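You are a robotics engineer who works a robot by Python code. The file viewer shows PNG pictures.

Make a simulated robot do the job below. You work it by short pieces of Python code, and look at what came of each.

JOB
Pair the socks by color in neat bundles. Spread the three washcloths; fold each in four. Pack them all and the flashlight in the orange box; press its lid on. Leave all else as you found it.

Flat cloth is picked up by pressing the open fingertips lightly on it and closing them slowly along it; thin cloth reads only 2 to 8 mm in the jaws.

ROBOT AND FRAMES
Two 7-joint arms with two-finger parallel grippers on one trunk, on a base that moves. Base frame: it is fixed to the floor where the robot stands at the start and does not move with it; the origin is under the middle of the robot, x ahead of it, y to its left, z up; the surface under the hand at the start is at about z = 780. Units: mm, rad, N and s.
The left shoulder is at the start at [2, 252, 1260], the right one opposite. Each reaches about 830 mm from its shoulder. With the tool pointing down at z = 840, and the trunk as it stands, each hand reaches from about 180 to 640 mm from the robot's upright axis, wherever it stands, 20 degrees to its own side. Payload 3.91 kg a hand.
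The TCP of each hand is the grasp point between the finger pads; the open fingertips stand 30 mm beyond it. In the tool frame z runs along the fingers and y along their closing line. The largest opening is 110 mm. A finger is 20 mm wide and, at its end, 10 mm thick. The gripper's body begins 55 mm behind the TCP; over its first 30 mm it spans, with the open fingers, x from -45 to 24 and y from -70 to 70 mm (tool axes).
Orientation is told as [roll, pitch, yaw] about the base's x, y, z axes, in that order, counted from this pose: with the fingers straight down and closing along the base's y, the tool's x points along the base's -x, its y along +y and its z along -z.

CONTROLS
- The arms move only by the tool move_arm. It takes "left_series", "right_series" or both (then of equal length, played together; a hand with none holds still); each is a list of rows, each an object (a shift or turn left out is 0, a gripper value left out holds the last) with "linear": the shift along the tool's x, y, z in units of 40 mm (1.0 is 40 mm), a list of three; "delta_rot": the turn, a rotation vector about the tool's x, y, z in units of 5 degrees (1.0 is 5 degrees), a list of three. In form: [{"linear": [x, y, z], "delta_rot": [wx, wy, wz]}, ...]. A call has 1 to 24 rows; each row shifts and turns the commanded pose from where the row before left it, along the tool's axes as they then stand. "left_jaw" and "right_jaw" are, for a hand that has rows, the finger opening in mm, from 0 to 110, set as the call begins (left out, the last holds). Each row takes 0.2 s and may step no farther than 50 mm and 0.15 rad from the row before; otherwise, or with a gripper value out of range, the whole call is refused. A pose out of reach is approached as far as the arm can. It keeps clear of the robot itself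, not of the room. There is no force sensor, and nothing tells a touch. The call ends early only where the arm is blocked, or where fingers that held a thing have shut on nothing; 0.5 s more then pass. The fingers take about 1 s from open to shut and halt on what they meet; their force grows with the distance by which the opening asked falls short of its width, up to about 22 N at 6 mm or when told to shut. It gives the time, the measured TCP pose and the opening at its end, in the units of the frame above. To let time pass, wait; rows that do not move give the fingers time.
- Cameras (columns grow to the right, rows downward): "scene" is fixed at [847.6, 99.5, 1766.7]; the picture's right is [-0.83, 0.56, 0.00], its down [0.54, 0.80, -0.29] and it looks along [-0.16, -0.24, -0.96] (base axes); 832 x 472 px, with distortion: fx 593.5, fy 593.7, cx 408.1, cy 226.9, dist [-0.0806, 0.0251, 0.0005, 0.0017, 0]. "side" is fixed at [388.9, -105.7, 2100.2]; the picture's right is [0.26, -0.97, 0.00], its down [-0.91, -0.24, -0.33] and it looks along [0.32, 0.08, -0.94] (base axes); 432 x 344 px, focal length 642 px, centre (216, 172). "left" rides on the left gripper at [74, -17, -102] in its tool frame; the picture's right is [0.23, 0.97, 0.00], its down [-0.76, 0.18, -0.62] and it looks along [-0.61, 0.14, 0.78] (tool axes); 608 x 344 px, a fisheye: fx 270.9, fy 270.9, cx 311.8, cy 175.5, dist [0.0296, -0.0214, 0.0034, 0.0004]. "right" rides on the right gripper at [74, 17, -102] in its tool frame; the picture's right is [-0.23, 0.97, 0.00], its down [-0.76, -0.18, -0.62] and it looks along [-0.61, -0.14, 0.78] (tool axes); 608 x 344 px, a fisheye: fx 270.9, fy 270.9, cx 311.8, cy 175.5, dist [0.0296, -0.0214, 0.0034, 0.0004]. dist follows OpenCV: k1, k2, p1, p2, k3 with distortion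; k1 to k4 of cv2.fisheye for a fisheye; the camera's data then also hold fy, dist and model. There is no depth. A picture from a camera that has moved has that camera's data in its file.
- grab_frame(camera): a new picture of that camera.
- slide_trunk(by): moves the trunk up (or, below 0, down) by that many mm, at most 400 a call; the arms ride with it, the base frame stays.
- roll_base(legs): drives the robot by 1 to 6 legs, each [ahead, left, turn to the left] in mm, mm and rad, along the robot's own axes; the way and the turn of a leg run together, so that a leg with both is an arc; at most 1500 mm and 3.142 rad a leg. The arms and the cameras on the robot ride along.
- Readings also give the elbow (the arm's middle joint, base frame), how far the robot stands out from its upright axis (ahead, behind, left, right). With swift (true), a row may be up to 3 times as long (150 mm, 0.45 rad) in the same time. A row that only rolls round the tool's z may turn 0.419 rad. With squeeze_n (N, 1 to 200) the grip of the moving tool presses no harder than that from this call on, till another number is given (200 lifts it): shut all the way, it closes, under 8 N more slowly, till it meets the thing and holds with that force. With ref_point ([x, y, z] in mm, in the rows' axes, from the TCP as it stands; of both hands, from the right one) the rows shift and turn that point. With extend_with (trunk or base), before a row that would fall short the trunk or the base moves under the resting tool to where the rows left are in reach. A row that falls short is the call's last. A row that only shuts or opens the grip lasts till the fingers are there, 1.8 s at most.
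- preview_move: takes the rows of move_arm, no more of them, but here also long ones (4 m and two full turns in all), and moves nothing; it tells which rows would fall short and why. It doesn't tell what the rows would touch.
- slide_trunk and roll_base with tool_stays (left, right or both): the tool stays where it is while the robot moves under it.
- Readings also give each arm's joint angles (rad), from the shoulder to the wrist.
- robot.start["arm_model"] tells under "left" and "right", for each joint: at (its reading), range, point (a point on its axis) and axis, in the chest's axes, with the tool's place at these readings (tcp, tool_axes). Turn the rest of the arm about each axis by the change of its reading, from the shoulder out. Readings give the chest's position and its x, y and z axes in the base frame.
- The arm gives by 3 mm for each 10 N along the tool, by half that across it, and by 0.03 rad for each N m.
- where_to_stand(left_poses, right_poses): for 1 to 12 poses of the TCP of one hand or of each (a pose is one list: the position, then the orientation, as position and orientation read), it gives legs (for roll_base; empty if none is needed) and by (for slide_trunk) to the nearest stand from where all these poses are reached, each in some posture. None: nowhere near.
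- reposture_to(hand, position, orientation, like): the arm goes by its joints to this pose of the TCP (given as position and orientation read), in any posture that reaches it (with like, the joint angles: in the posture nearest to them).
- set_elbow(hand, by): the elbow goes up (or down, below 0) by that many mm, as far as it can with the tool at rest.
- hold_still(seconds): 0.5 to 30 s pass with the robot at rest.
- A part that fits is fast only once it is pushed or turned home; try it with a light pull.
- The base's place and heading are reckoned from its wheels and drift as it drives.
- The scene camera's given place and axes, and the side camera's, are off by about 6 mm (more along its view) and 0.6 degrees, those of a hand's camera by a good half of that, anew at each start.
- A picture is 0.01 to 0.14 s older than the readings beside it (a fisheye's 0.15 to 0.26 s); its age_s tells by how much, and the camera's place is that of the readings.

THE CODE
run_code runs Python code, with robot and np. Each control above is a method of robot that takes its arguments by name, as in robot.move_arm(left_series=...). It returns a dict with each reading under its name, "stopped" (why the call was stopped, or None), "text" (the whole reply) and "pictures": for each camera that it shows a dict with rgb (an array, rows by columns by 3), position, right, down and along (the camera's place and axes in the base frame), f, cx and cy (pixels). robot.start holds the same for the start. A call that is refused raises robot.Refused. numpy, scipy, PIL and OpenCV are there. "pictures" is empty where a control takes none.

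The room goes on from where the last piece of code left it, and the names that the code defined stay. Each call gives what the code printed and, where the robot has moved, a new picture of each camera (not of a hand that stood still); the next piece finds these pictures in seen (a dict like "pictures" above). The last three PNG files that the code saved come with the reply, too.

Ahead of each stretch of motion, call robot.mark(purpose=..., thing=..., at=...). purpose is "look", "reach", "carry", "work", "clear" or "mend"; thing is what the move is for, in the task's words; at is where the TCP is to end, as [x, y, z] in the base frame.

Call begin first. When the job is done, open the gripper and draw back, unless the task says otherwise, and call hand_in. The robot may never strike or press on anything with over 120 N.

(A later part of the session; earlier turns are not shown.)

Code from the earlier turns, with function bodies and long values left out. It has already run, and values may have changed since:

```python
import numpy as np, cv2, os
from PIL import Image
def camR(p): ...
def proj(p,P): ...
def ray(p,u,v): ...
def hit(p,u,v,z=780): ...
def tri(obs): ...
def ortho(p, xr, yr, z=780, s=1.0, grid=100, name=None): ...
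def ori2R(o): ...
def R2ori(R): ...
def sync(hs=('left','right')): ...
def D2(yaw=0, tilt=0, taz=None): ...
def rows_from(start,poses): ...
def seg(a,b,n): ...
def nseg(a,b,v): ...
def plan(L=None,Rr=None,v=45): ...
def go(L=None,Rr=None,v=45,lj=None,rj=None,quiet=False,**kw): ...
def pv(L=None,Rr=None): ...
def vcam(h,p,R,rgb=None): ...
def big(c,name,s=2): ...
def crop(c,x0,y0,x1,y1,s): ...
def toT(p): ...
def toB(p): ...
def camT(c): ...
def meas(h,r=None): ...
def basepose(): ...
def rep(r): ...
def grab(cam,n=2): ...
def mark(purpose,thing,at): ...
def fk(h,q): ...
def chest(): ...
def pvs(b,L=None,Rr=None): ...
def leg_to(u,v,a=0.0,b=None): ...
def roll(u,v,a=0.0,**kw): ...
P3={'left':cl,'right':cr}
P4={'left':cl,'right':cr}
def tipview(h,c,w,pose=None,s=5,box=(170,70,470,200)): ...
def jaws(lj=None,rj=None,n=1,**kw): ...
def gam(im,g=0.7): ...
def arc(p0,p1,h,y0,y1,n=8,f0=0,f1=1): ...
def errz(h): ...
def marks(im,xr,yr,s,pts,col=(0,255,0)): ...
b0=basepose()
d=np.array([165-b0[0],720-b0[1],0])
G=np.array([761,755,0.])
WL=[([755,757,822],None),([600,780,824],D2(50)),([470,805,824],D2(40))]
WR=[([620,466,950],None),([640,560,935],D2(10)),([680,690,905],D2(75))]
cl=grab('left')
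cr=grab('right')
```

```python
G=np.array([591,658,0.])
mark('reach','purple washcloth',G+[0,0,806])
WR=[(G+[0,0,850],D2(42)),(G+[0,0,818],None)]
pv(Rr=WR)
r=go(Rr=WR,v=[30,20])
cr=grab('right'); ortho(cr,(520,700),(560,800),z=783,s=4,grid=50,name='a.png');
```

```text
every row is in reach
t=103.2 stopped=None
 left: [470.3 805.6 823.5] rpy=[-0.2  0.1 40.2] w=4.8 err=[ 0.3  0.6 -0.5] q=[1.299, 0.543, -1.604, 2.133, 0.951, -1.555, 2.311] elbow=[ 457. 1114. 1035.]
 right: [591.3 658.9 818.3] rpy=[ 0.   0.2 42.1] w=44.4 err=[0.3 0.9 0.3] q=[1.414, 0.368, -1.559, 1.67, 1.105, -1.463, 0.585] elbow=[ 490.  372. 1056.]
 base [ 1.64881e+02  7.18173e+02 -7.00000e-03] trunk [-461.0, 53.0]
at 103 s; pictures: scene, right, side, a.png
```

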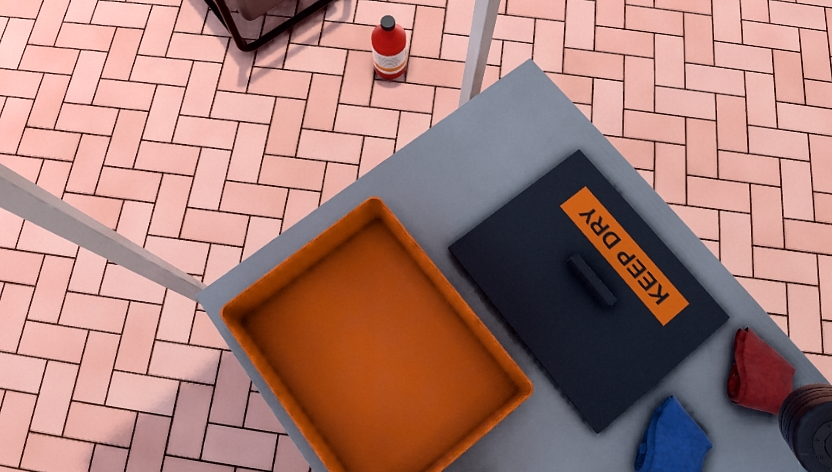

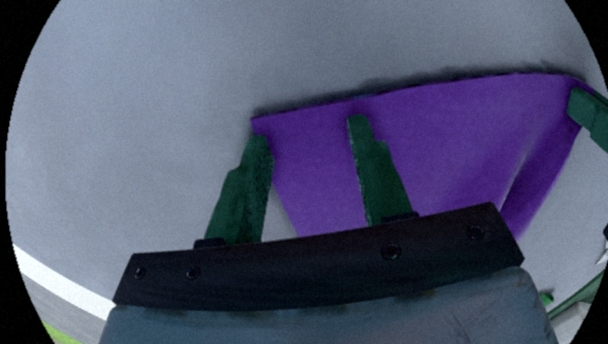

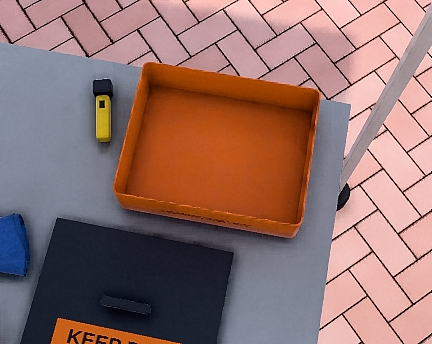

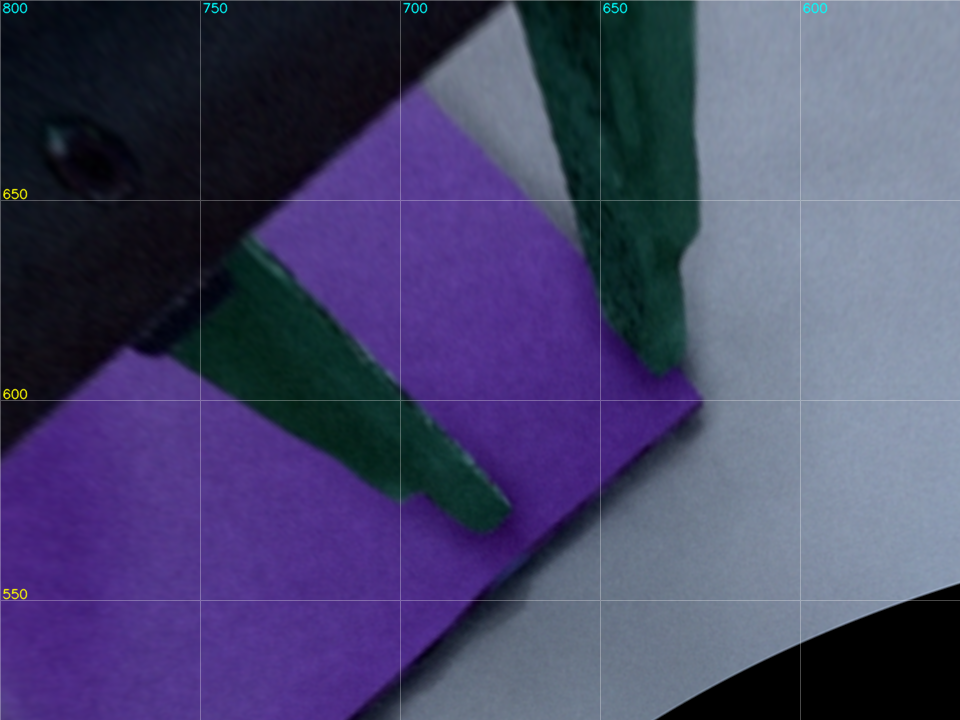

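```python
G=np.array([586,659,0.]); e=np.array([-0.69,0.72,0])
r=go(Rr=[(G+[0,0,813],D2(43)),(G+[0,0,805.5],None)],v=[10,8])
if errz('right')>1.3:
    r=go(Rr=[(G+e*19+[0,0,805.5],None)]*4,v=30,rj=0)
print(np.linalg.norm((meas('left')[0]-meas('right')[0])[:2]))
WL=[([560,770,950],D2(20)),([690,705,1130],D2(0))]; WR=[([625,610,946],D2(22)),([680,535,1126],D2(0))]
pv(WL,WR)
```

```text
t=103.8 stopped=None
 left: [469.8 805.4 823.7] rpy=[-0.2  0.  40.2] w=4.8 err=[-0.2  0.4 -0.3] q=[1.297, 0.543, -1.604, 2.133, 0.951, -1.555, 2.311] elbow=[ 457. 1114. 1035.]
 right: [586.7 659.6 809.8] rpy=[-0.1 -0.2 42.9] w=44.2 err=[0.7 0.6 4.3] q=[1.398, 0.368, -1.567, 1.67, 1.084, -1.445, 0.579] elbow=[ 488.  372. 1051.]
 base [ 1.64876e+02  7.18073e+02 -7.00000e-03] trunk [-461.0, 53.0]
t=105.0 stopped=None
 left: [469.6 805.3 823.5] rpy=[-0.2  0.1 40.2] w=4.8 err=[-0.4  0.3 -0.5] q=[1.297, 0.543, -1.604, 2.133, 0.951, -1.557, 2.313] elbow=[ 457. 1114. 1034.]
 right: [574.4 673.2 810. ] rpy=[ 0.  -0.4 42.9] w=5.5 err=[1.5 0.5 4.5] q=[1.388, 0.342, -1.571, 1.693, 1.066, -1.459, 0.625] elbow=[ 487.  380. 1047.]
 base [ 1.64876e+02  7.18073e+02 -7.00000e-03] trunk [-461.0, 53.0]
168.57407867166305
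every row is in reach
at 105 s; pictures: scene, right, side
```

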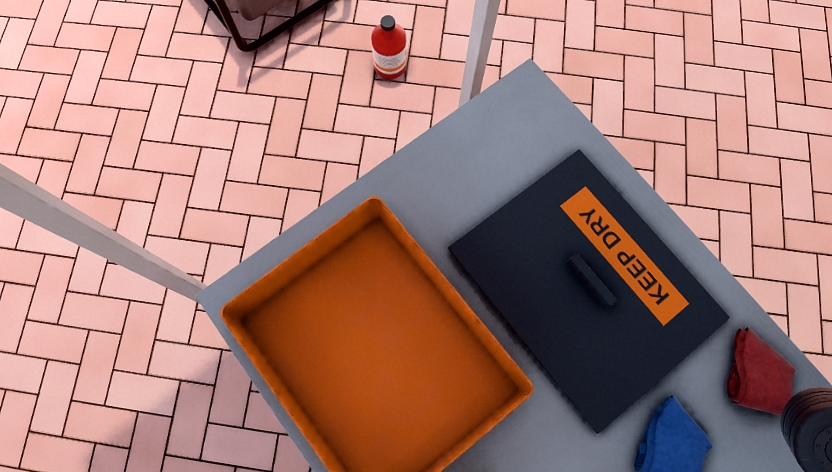

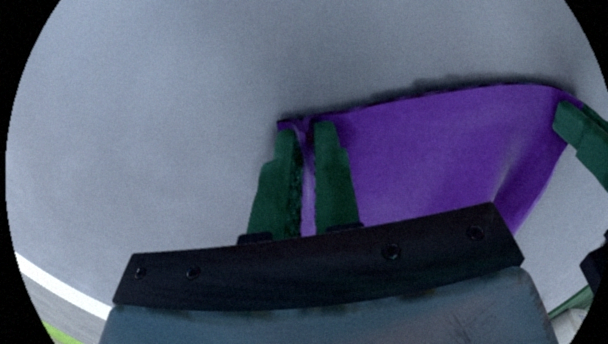

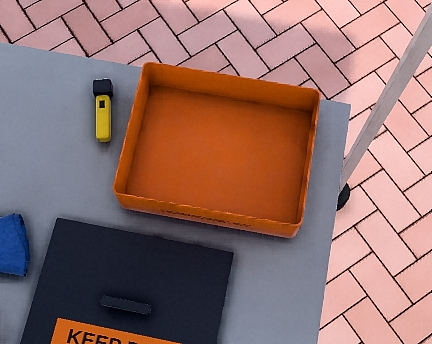

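```python
def pair(c,az,sp,tilt=0):
    # both hands on a held edge; az = azimuth the cloth body lies toward; returns left,right poses
    c=np.array(c,float); a=np.radians(az); t=np.array([-np.sin(a),np.cos(a),0]); o=np.array([4,2.5,1.5])
    R=D2(az,tilt)
    return (c+t*sp/2+o,R),(c-t*sp/2-o,R)
def two(lst): return [x[0] for x in lst],[x[1] for x in lst]
mark('work','purple washcloth',[724,686,1120])
WL,WR=two([pair([535,737,860],40,166),pair([620,690,990],20,166),pair([720,600,1120],0,167)])
r=go(L=WL,Rr=WR,v=[20,35,35])
cl=grab('left');cr=grab('right'); big(cl,'a.png');big(cr,'b.png')
```

```text
t=109.0 stopped=None
 left: [ 723.4  685.5 1120.3] rpy=[ 0.  -0.3  0.3] w=4.8 err=[-0.6 -0.5 -1.2] q=[1.997, -0.04, -1.36, 0.963, 1.527, -1.792, 1.019] elbow=[ 539.  925. 1243.]
 right: [ 716.6  513.4 1118.3] rpy=[-0.2 -0.2 -0.1] w=4.6 err=[ 0.6 -0.6 -0.2] q=[1.977, 0.574, -1.377, 1.433, 1.6, -1.815, 0.864] elbow=[ 499.  307. 1233.]
 base [ 1.64881e+02  7.18173e+02 -7.00000e-03] trunk [-461.0, 53.0]
at 110 s; pictures: scene, right, left, side, a.png, b.png
```

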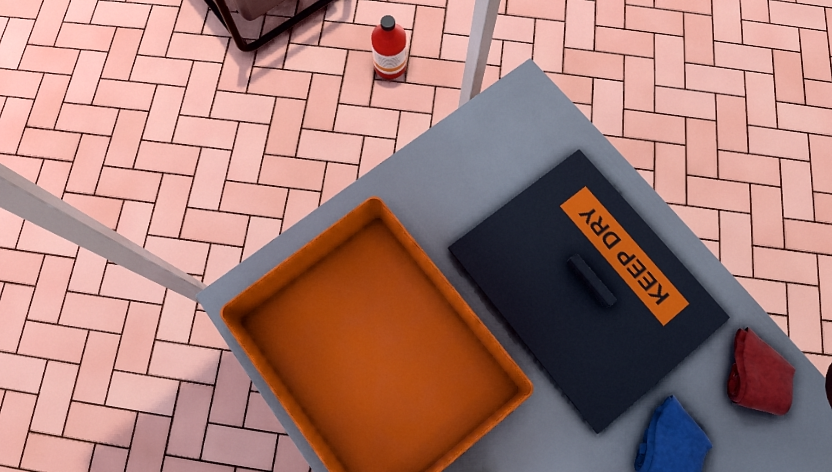

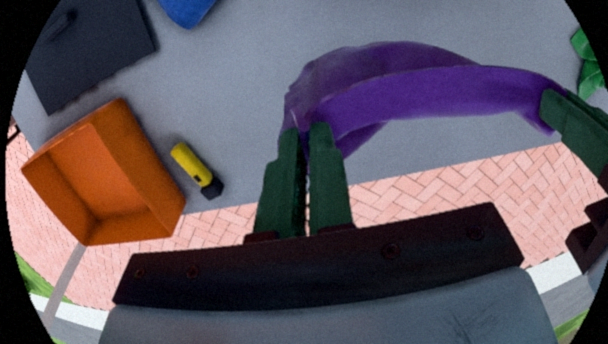

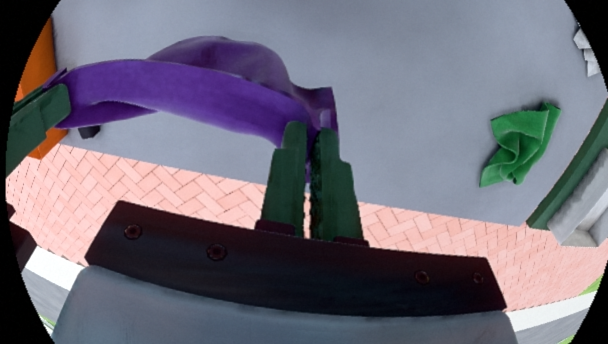

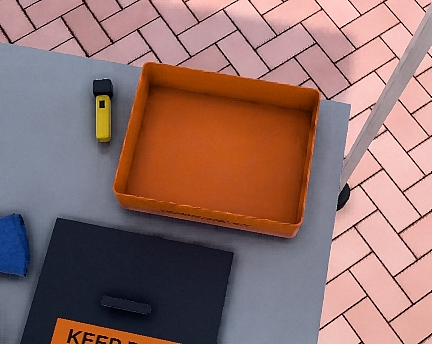

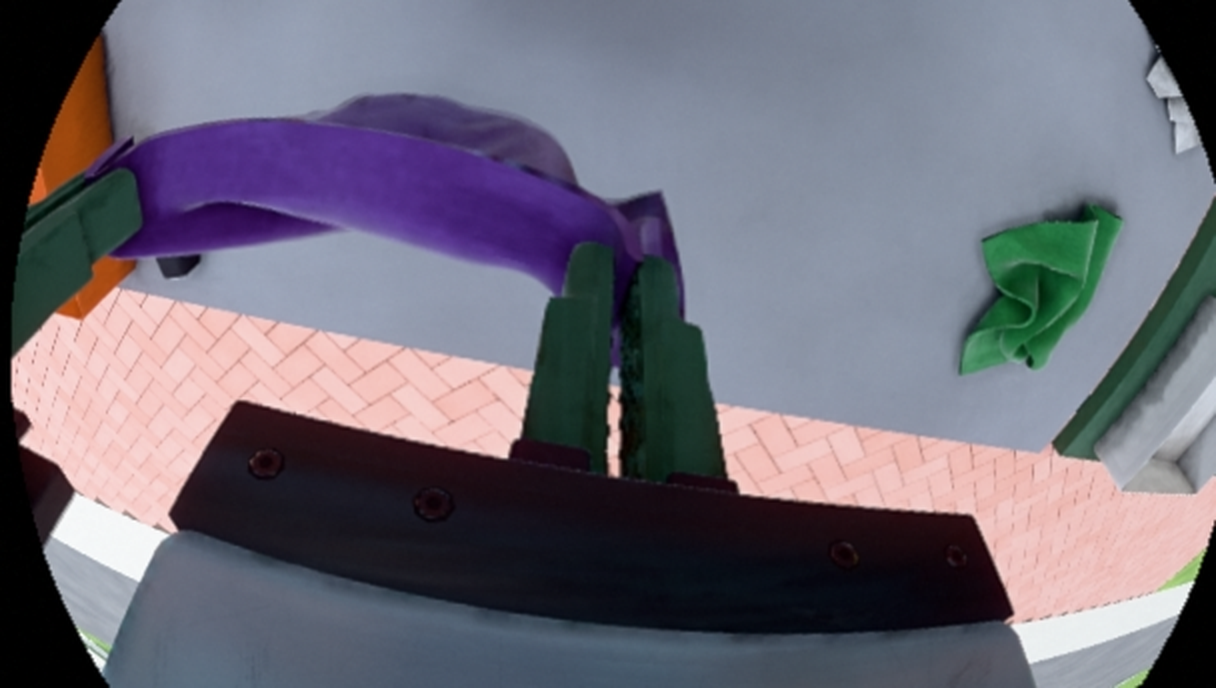

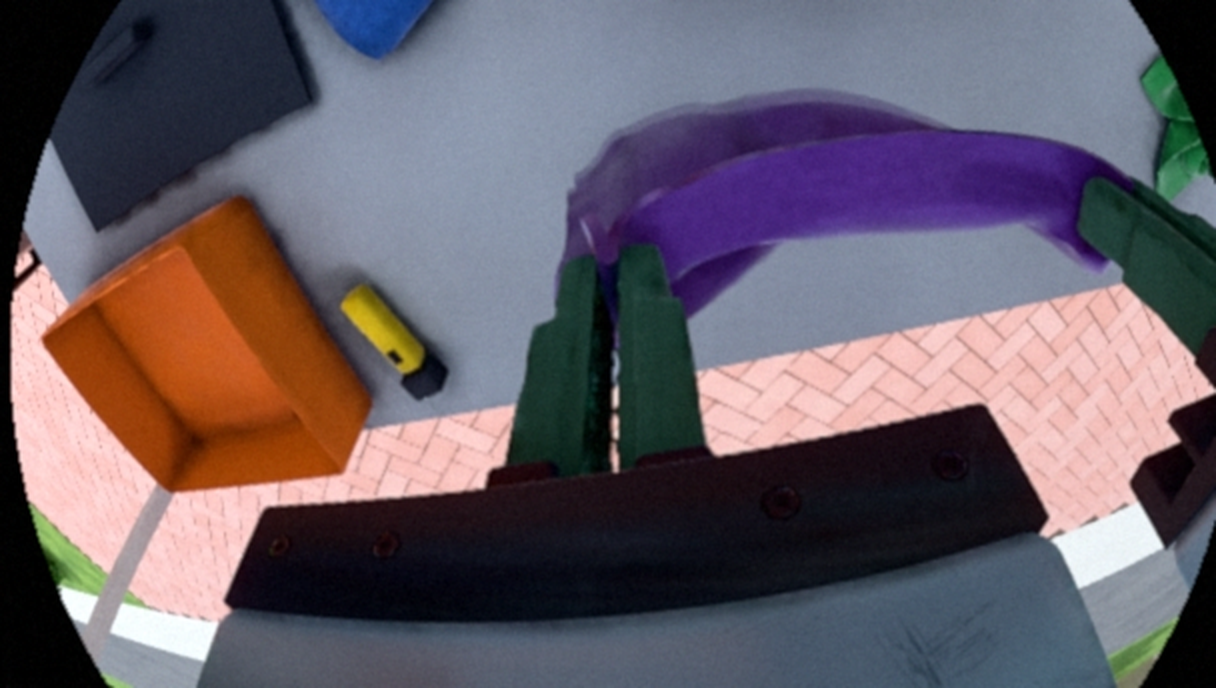

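```python
cl=grab('left',1);cr=grab('right',1); big(cl,'a.png');big(cr,'b.png')
def lay_path(u0,vc,sp,L=268,z_end=815,drag=20,n=8,h0=290):
    out=[pair([u0,vc,z_end+h0-5],0,sp)]
    for i in range(1,n+1):
        h=L*(1-i/n); x=12+(L-12)*(1-(h/L)**1.35)
        out.append(pair([u0-x-drag*i/n,vc,z_end+h+3],0,sp))
    return out
WL,WR=two(lay_path(745,600,168)); print(np.round([w[0] for w in WL]))
pv(WL,WR);
```

```text
[[ 749.  686. 1102.]
 [ 692.  686. 1054.]
 [ 650.  686. 1020.]
 [ 609.  686.  987.]
 [ 571.  686.  954.]
 [ 537.  686.  920.]
 [ 505.  686.  886.]
 [ 479.  686.  853.]
 [ 461.  686.  820.]]
every row is in reach
at 113 s; pictures: scene, side, a.png, b.png
```

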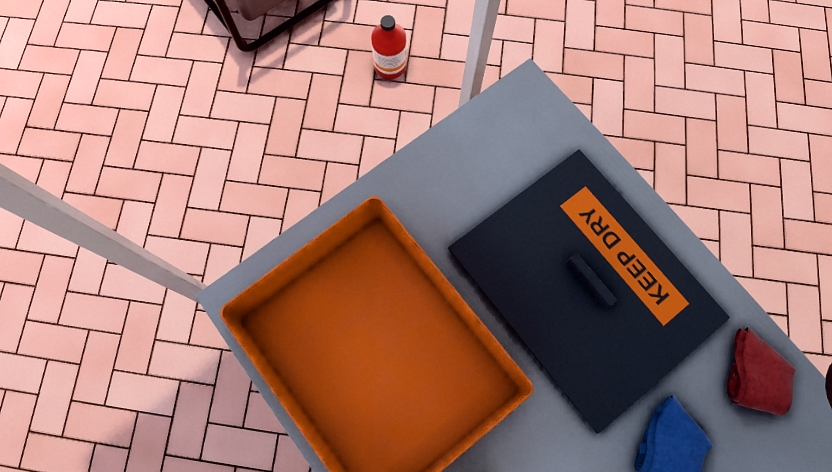

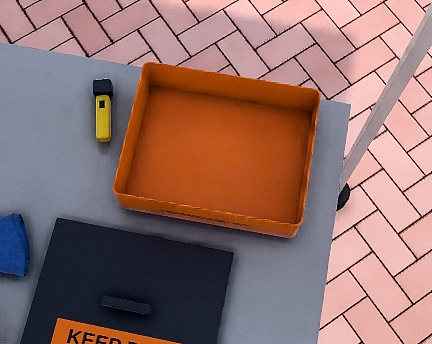

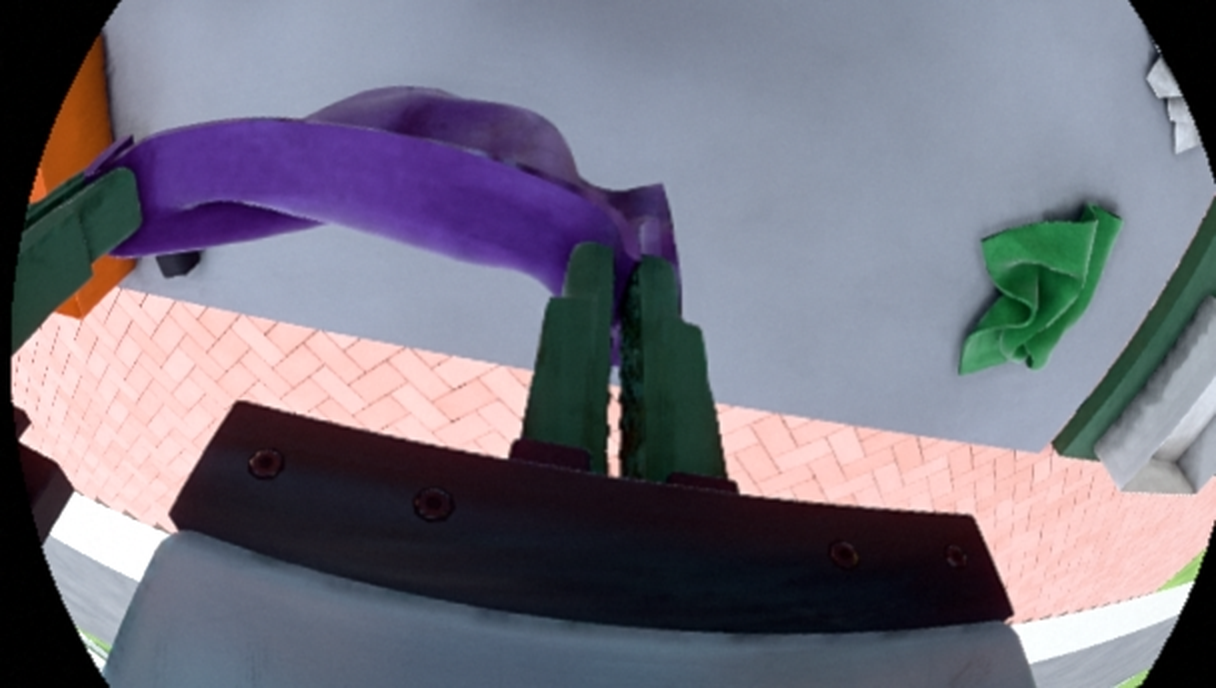

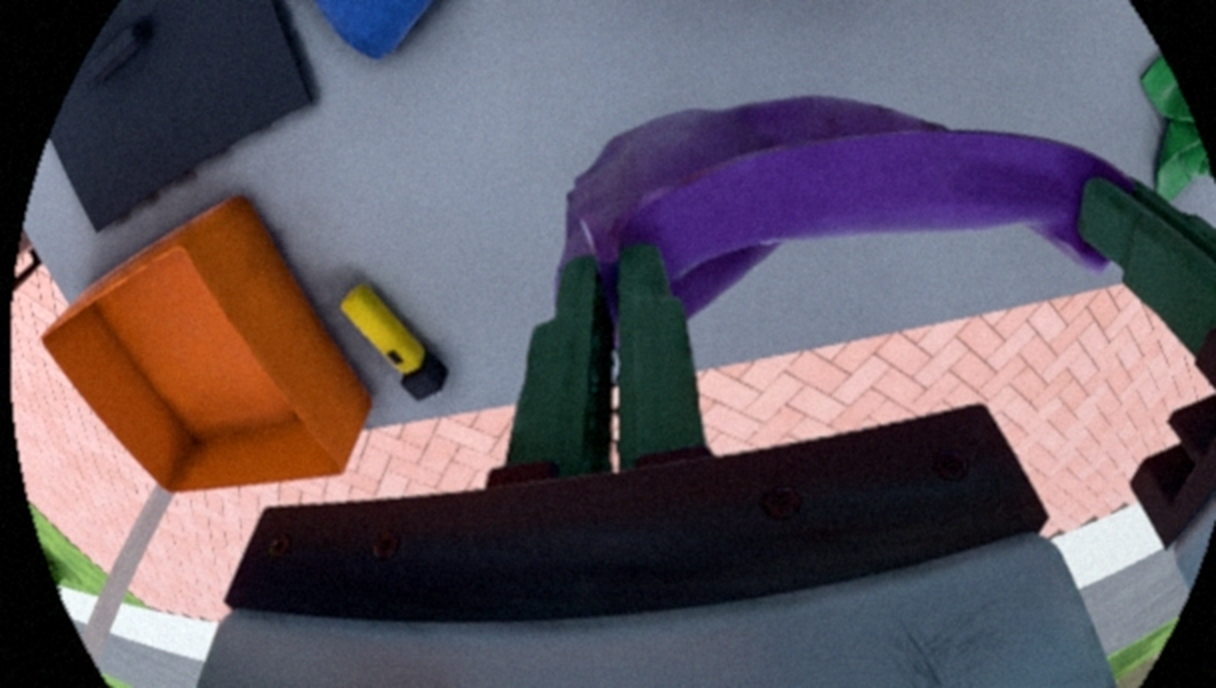

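```python
mark('work','purple washcloth',WL[-1][0])
r=go(L=WL[:6],Rr=WR[:6],v=[30,40,48,48,48,48])
cl=grab('left',1);cr=grab('right',1)
ortho(cl,(400,850),(380,830),z=783,s=2,grid=50,name='a.png');ortho(cr,(400,850),(380,830),z=783,s=2,grid=50,name='b.png');
```

```text
t=116.8 stopped=None
 left: [536.6 686.8 919.4] rpy=[-0.1 -0.1  0. ] w=4.8 err=[-0.   0.3 -0.6] q=[1.623, 0.176, -1.574, 1.817, 1.292, -1.583, 1.646] elbow=[ 531.  995. 1113.]
 right: [528.8 513.1 916.8] rpy=[ 0.1 -0.2  0.1] w=4.6 err=[ 0.2 -0.4 -0.2] q=[1.595, 0.895, -1.559, 2.22, 1.278, -1.504, 1.326] elbow=[ 426.  223. 1135.]
 base [ 1.64876e+02  7.18073e+02 -7.00000e-03] trunk [-461.0, 53.0]
at 117 s; pictures: scene, right, left, side, a.png, b.png
```

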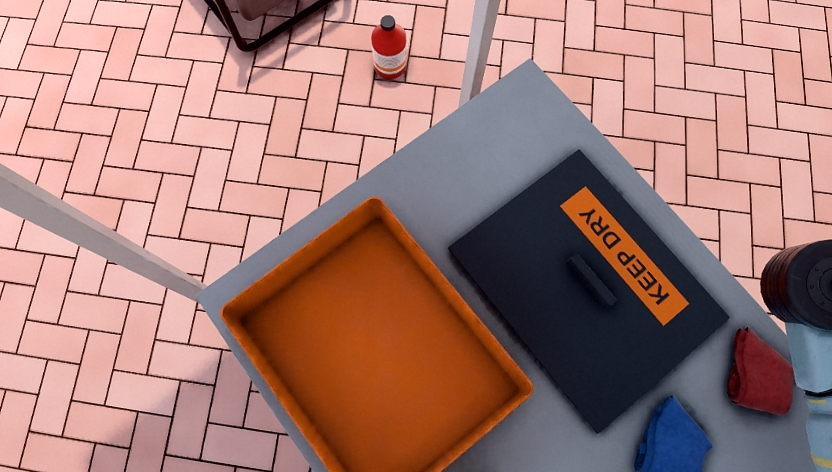

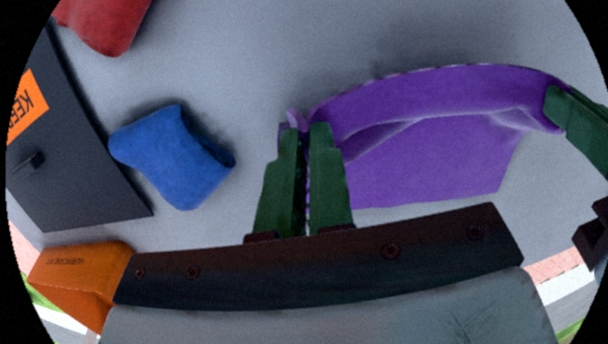

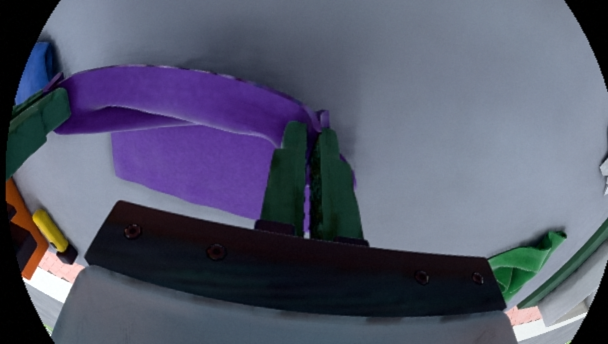

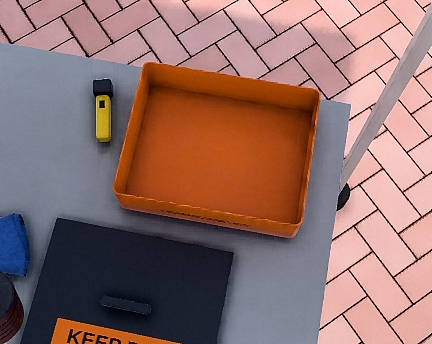

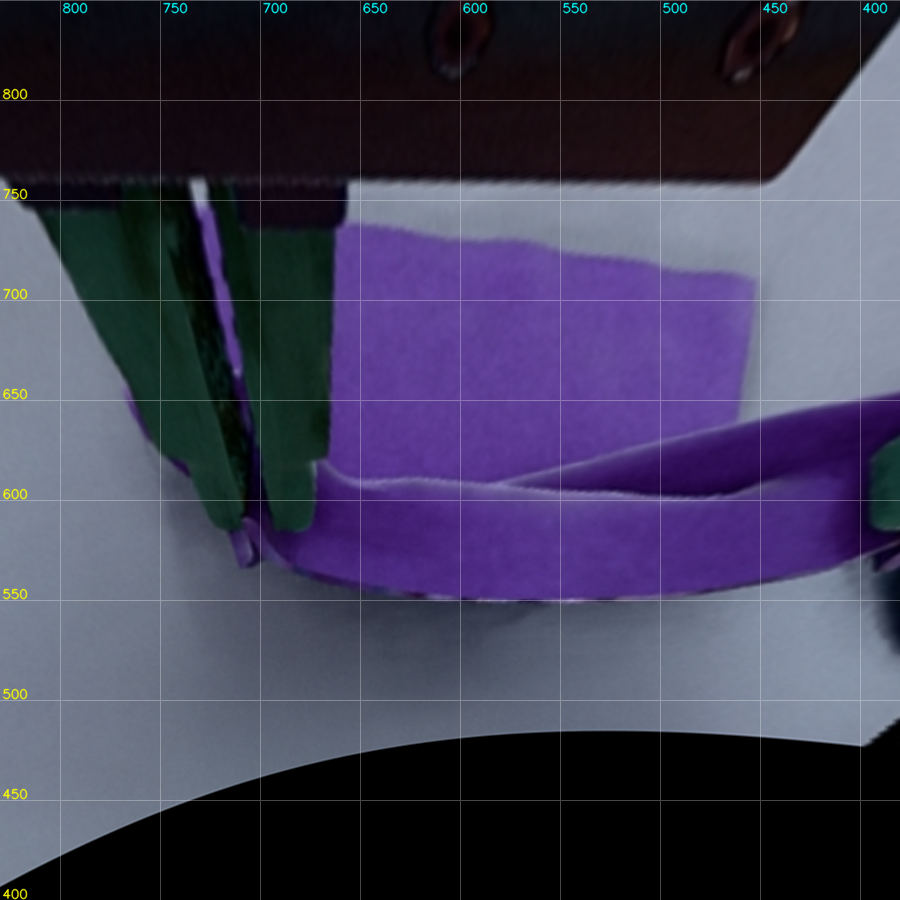

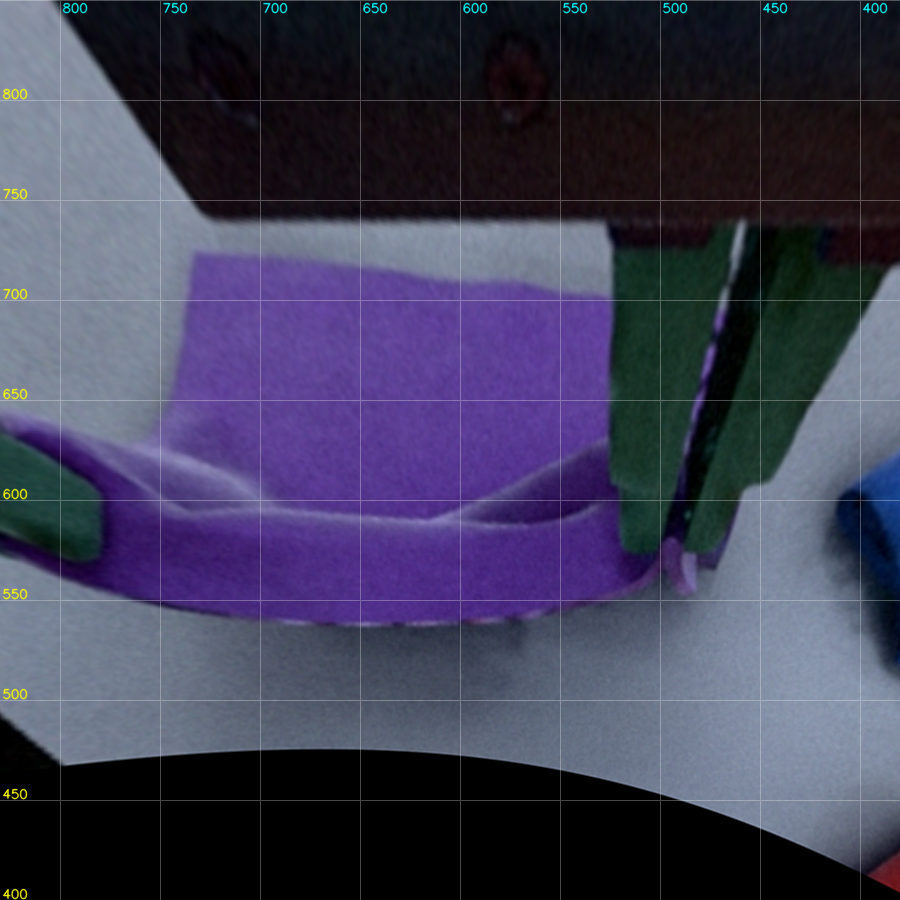

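```python
WL,WR=two([pair([495,606,885],-2,168),pair([462,612,852],-4,168),pair([442,615,824],-5,168),pair([439,615,815],-5,168),pair([439,615,808.5],-5,168)])
pv(WL,WR)
r=go(L=WL,Rr=WR,v=[40,40,35,10,7])
cl=grab('left',1);cr=grab('right',1); big(cl,'a.png');big(cr,'b.png')
```

```text
every row is in reach
t=118.7 stopped=None
 left: [450.7 701.  813.6] rpy=[-0.2 -0.2 -4.8] w=4.8 err=[ 0.3 -0.2  3.6] q=[1.428, 0.194, -1.784, 1.936, 1.026, -1.471, 1.742] elbow=[ 503. 1002. 1048.]
 right: [427.5 528.8 812. ] rpy=[ 0.  -0.4 -4.8] w=4.6 err=[-0.2 -0.   5. ] q=[1.316, 0.869, -1.751, 2.337, 0.85, -1.41, 1.642] elbow=[ 400.  229. 1070.]
 base [ 1.64876e+02  7.18073e+02 -7.00000e-03] trunk [-461.0, 53.0]
at 119 s; pictures: scene, right, left, side, a.png, b.png
```

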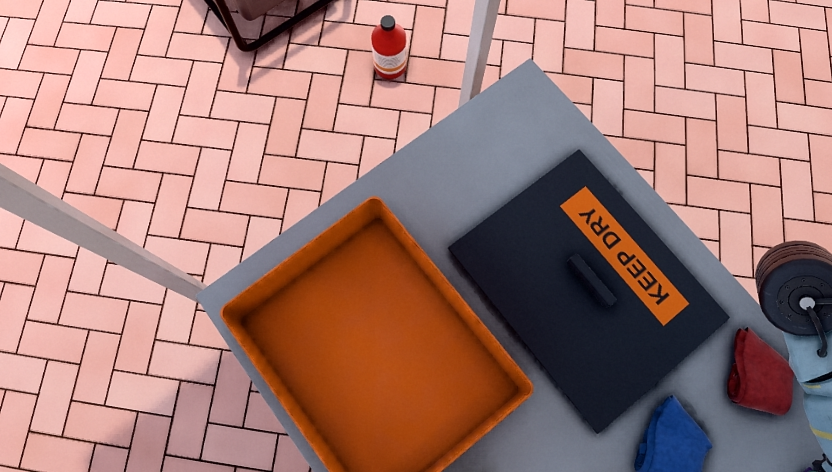

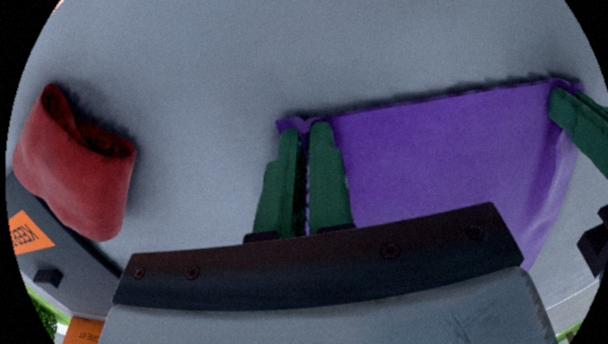

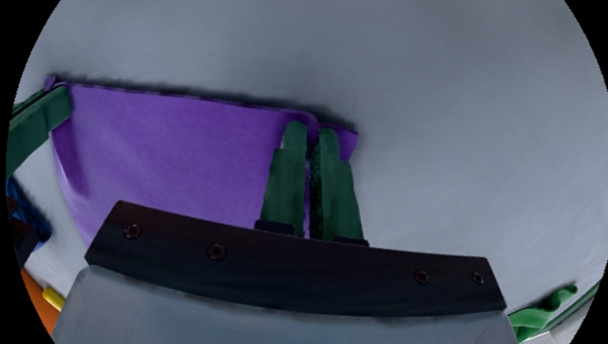

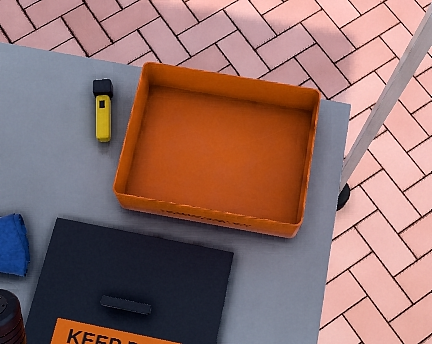

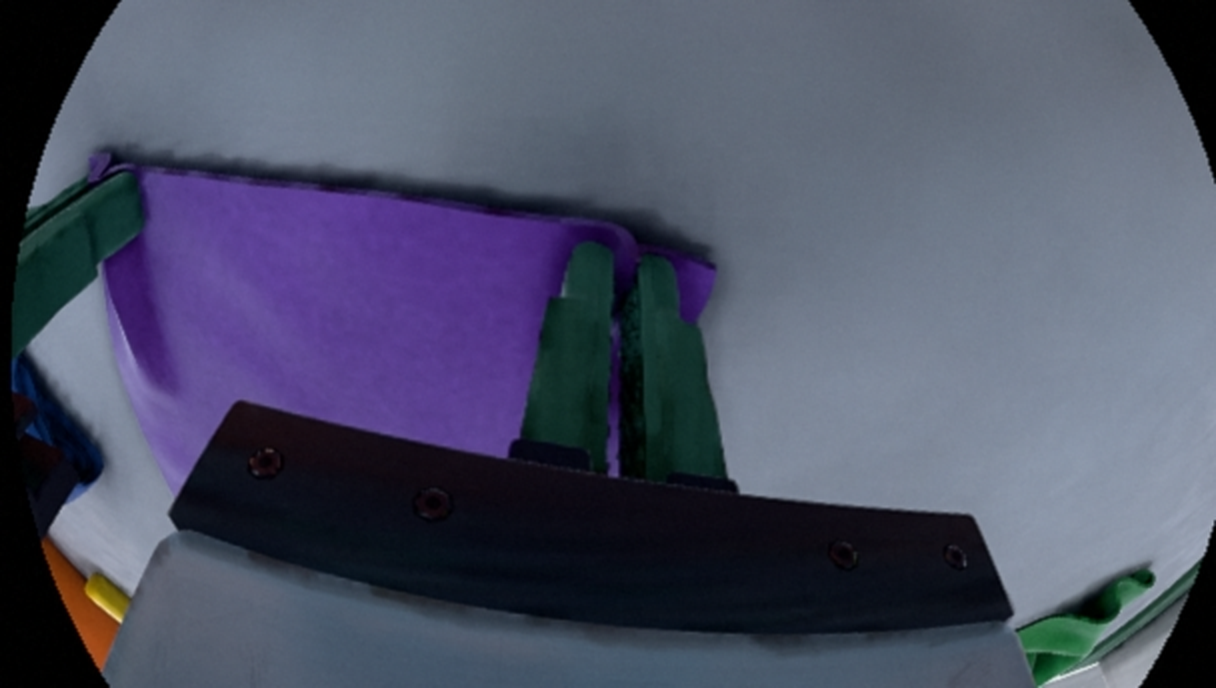

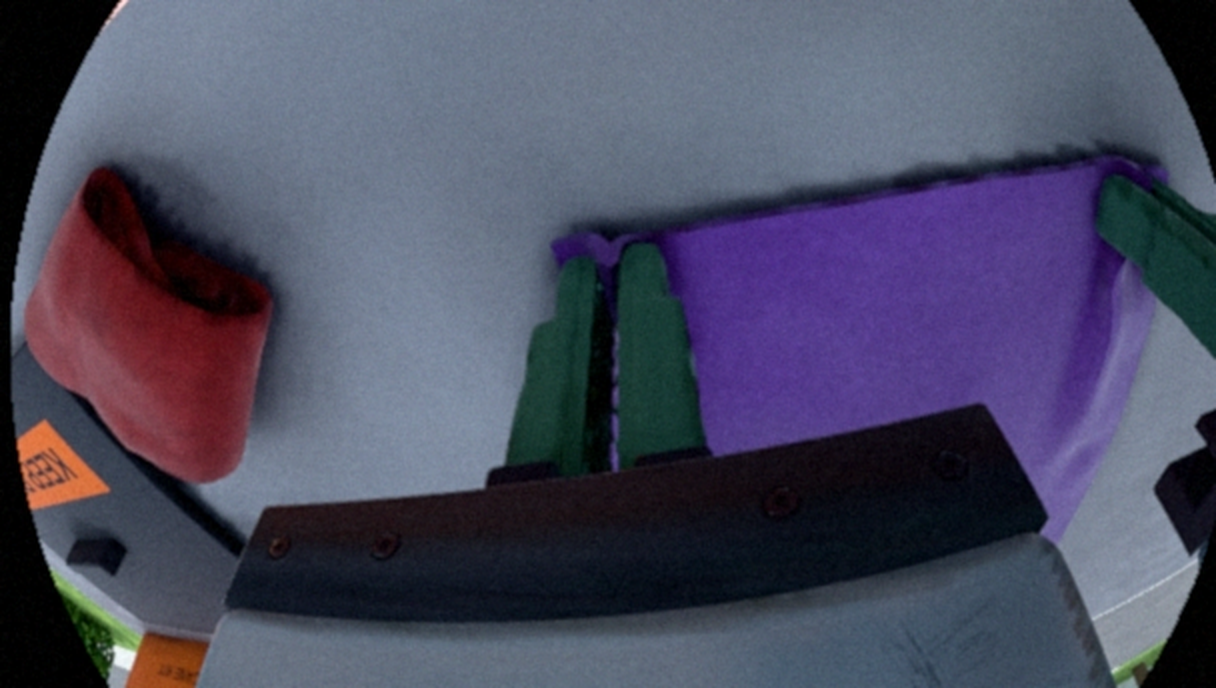

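```python
mark('clear','purple washcloth',[520,760,960])
l,rr=pair([439,615,810.5],-5,168+38)
r=go(L=[l]*3,Rr=[rr]*3,v=30,lj=44,rj=44,quiet=True)
l2,r2=pair([445,615,860],-5,206)
r=go(L=[l2,([520,790,960],D2(-5))],Rr=[r2,([500,520,955],D2(-5))],v=[25,40])
cl=grab('left');cr=grab('right')
ortho(cl,(380,850),(400,900),z=783,s=1.8,grid=50,name='a.png');ortho(cr,(380,850),(380,830),z=783,s=1.8,grid=50,name='b.png');
Image.fromarray(np.hstack([ortho(P4['left'],(620,960),(1020,1350),z=790,s=2,grid=50),ortho(P3['left'],(620,960),(1020,1350),z=790,s=2,grid=50)])).save('c.png')
```

```text
t=121.8 stopped=None
 left: [520.3 790.  959.2] rpy=[-0.2  0.  -4.9] w=43.9 err=[ 0.3  0.  -0.8] q=[1.698, 0.494, -1.548, 2.129, 1.384, -1.599, 1.552] elbow=[ 511. 1099. 1145.]
 right: [500.1 521.2 954.8] rpy=[-0.3  0.  -5.2] w=44.4 err=[ 0.1  1.2 -0.2] q=[1.628, 0.901, -1.501, 2.342, 1.353, -1.59, 1.518] elbow=[ 427.  222. 1147.]
 base [ 1.64881e+02  7.18173e+02 -7.00000e-03] trunk [-461.0, 53.0]
at 122 s; pictures: scene, right, left, side, a.png, b.png, c.png
```

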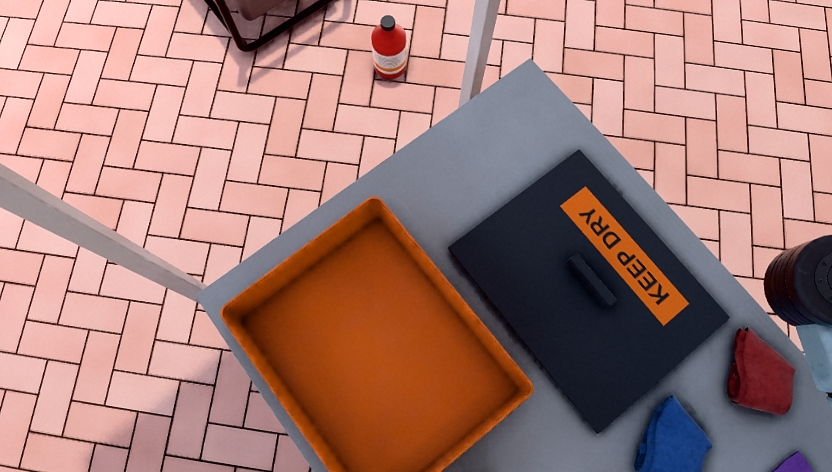

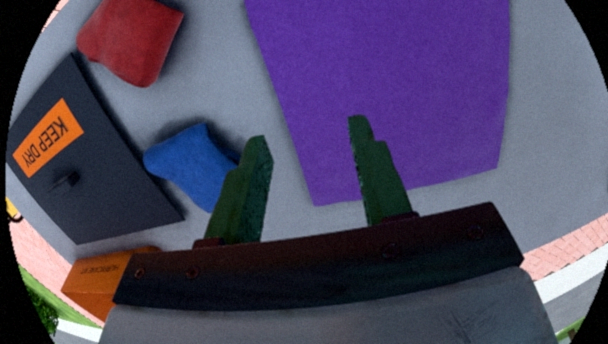

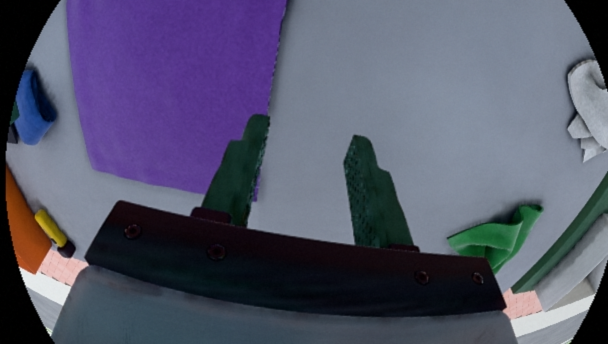

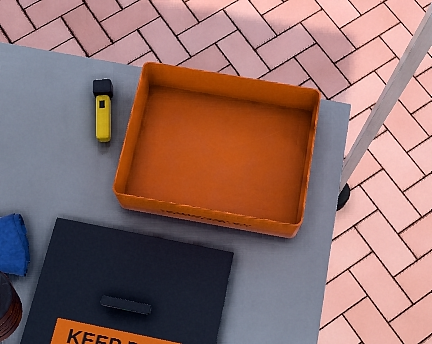

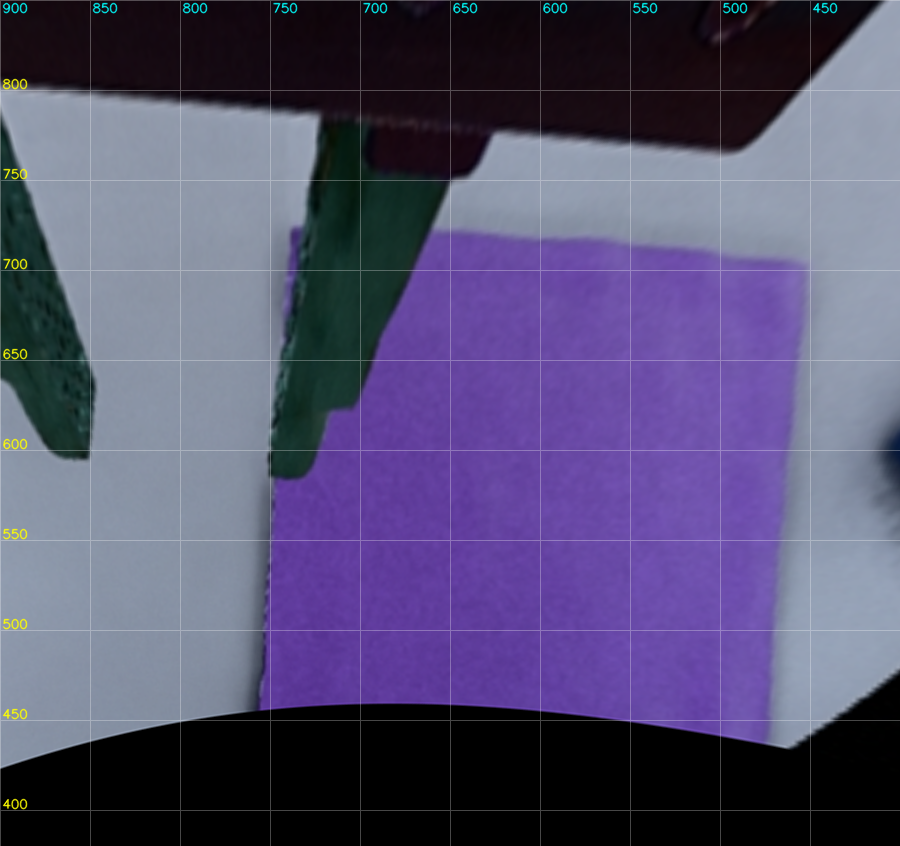

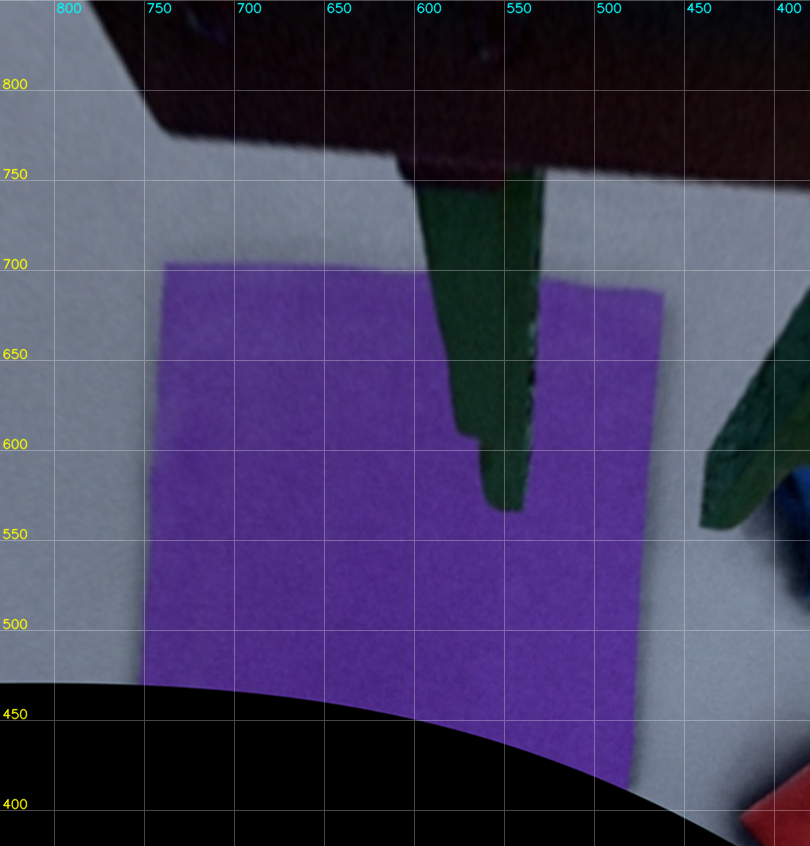

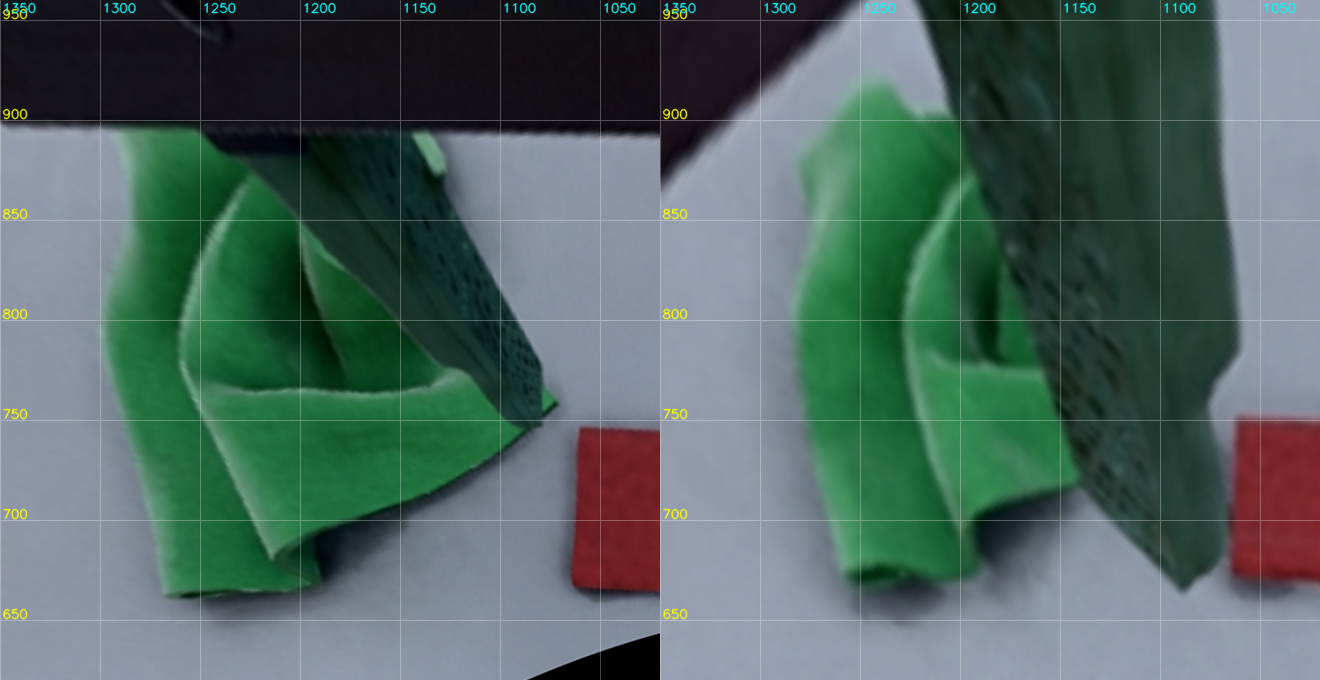

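```python
mark('reach','green washcloth',[765,1090,925])
b0=basepose(); B=(190,1085); d=np.array([B[0]-b0[0],B[1]-b0[1],0])
WL=[(np.array([560,1330,965])-d,D2(0))]; WR=[(np.array([765,1090,925])-d,D2(37))]
pv(WL,WR)
r=go(L=WL,Rr=WR,quiet=True)
r=roll(*B)
cl=grab('left');cr=grab('right'); PG={'left':cl,'right':cr}
ortho(cr,(620,1000),(980,1380),z=784,s=2.4,grid=50,name='a.png');ortho(cl,(350,1000),(980,1500),z=790,s=1.6,grid=50,name='b.png'); big(cr,'c.png')
```

```text
every row is in reach
leg [2.3830e+01 3.6691e+02 1.0000e-02] took 3.8999999999999915
t=127.8 stopped=None
 left: [ 559.9 1328.4  964.3] rpy=[-0.1  0.1  0.2] w=43.9 err=[0. 0. 0.] q=[1.698, 1.049, -1.515, 2.257, 1.419, -1.541, 1.211] elbow=[ 423. 1605. 1168.]
 right: [ 766.8 1089.5  924. ] rpy=[ 0.2 -0.2 37.2] w=44.4 err=[0. 0. 0.] q=[1.703, -0.007, -1.511, 0.929, 1.379, -1.496, 0.286] elbow=[ 561.  860. 1141.]
 base [1.938740e+02 1.078807e+03 3.000000e-03] trunk [-461.0, 54.0]
at 128 s; pictures: scene, right, left, side, a.png, b.png, c.png
```

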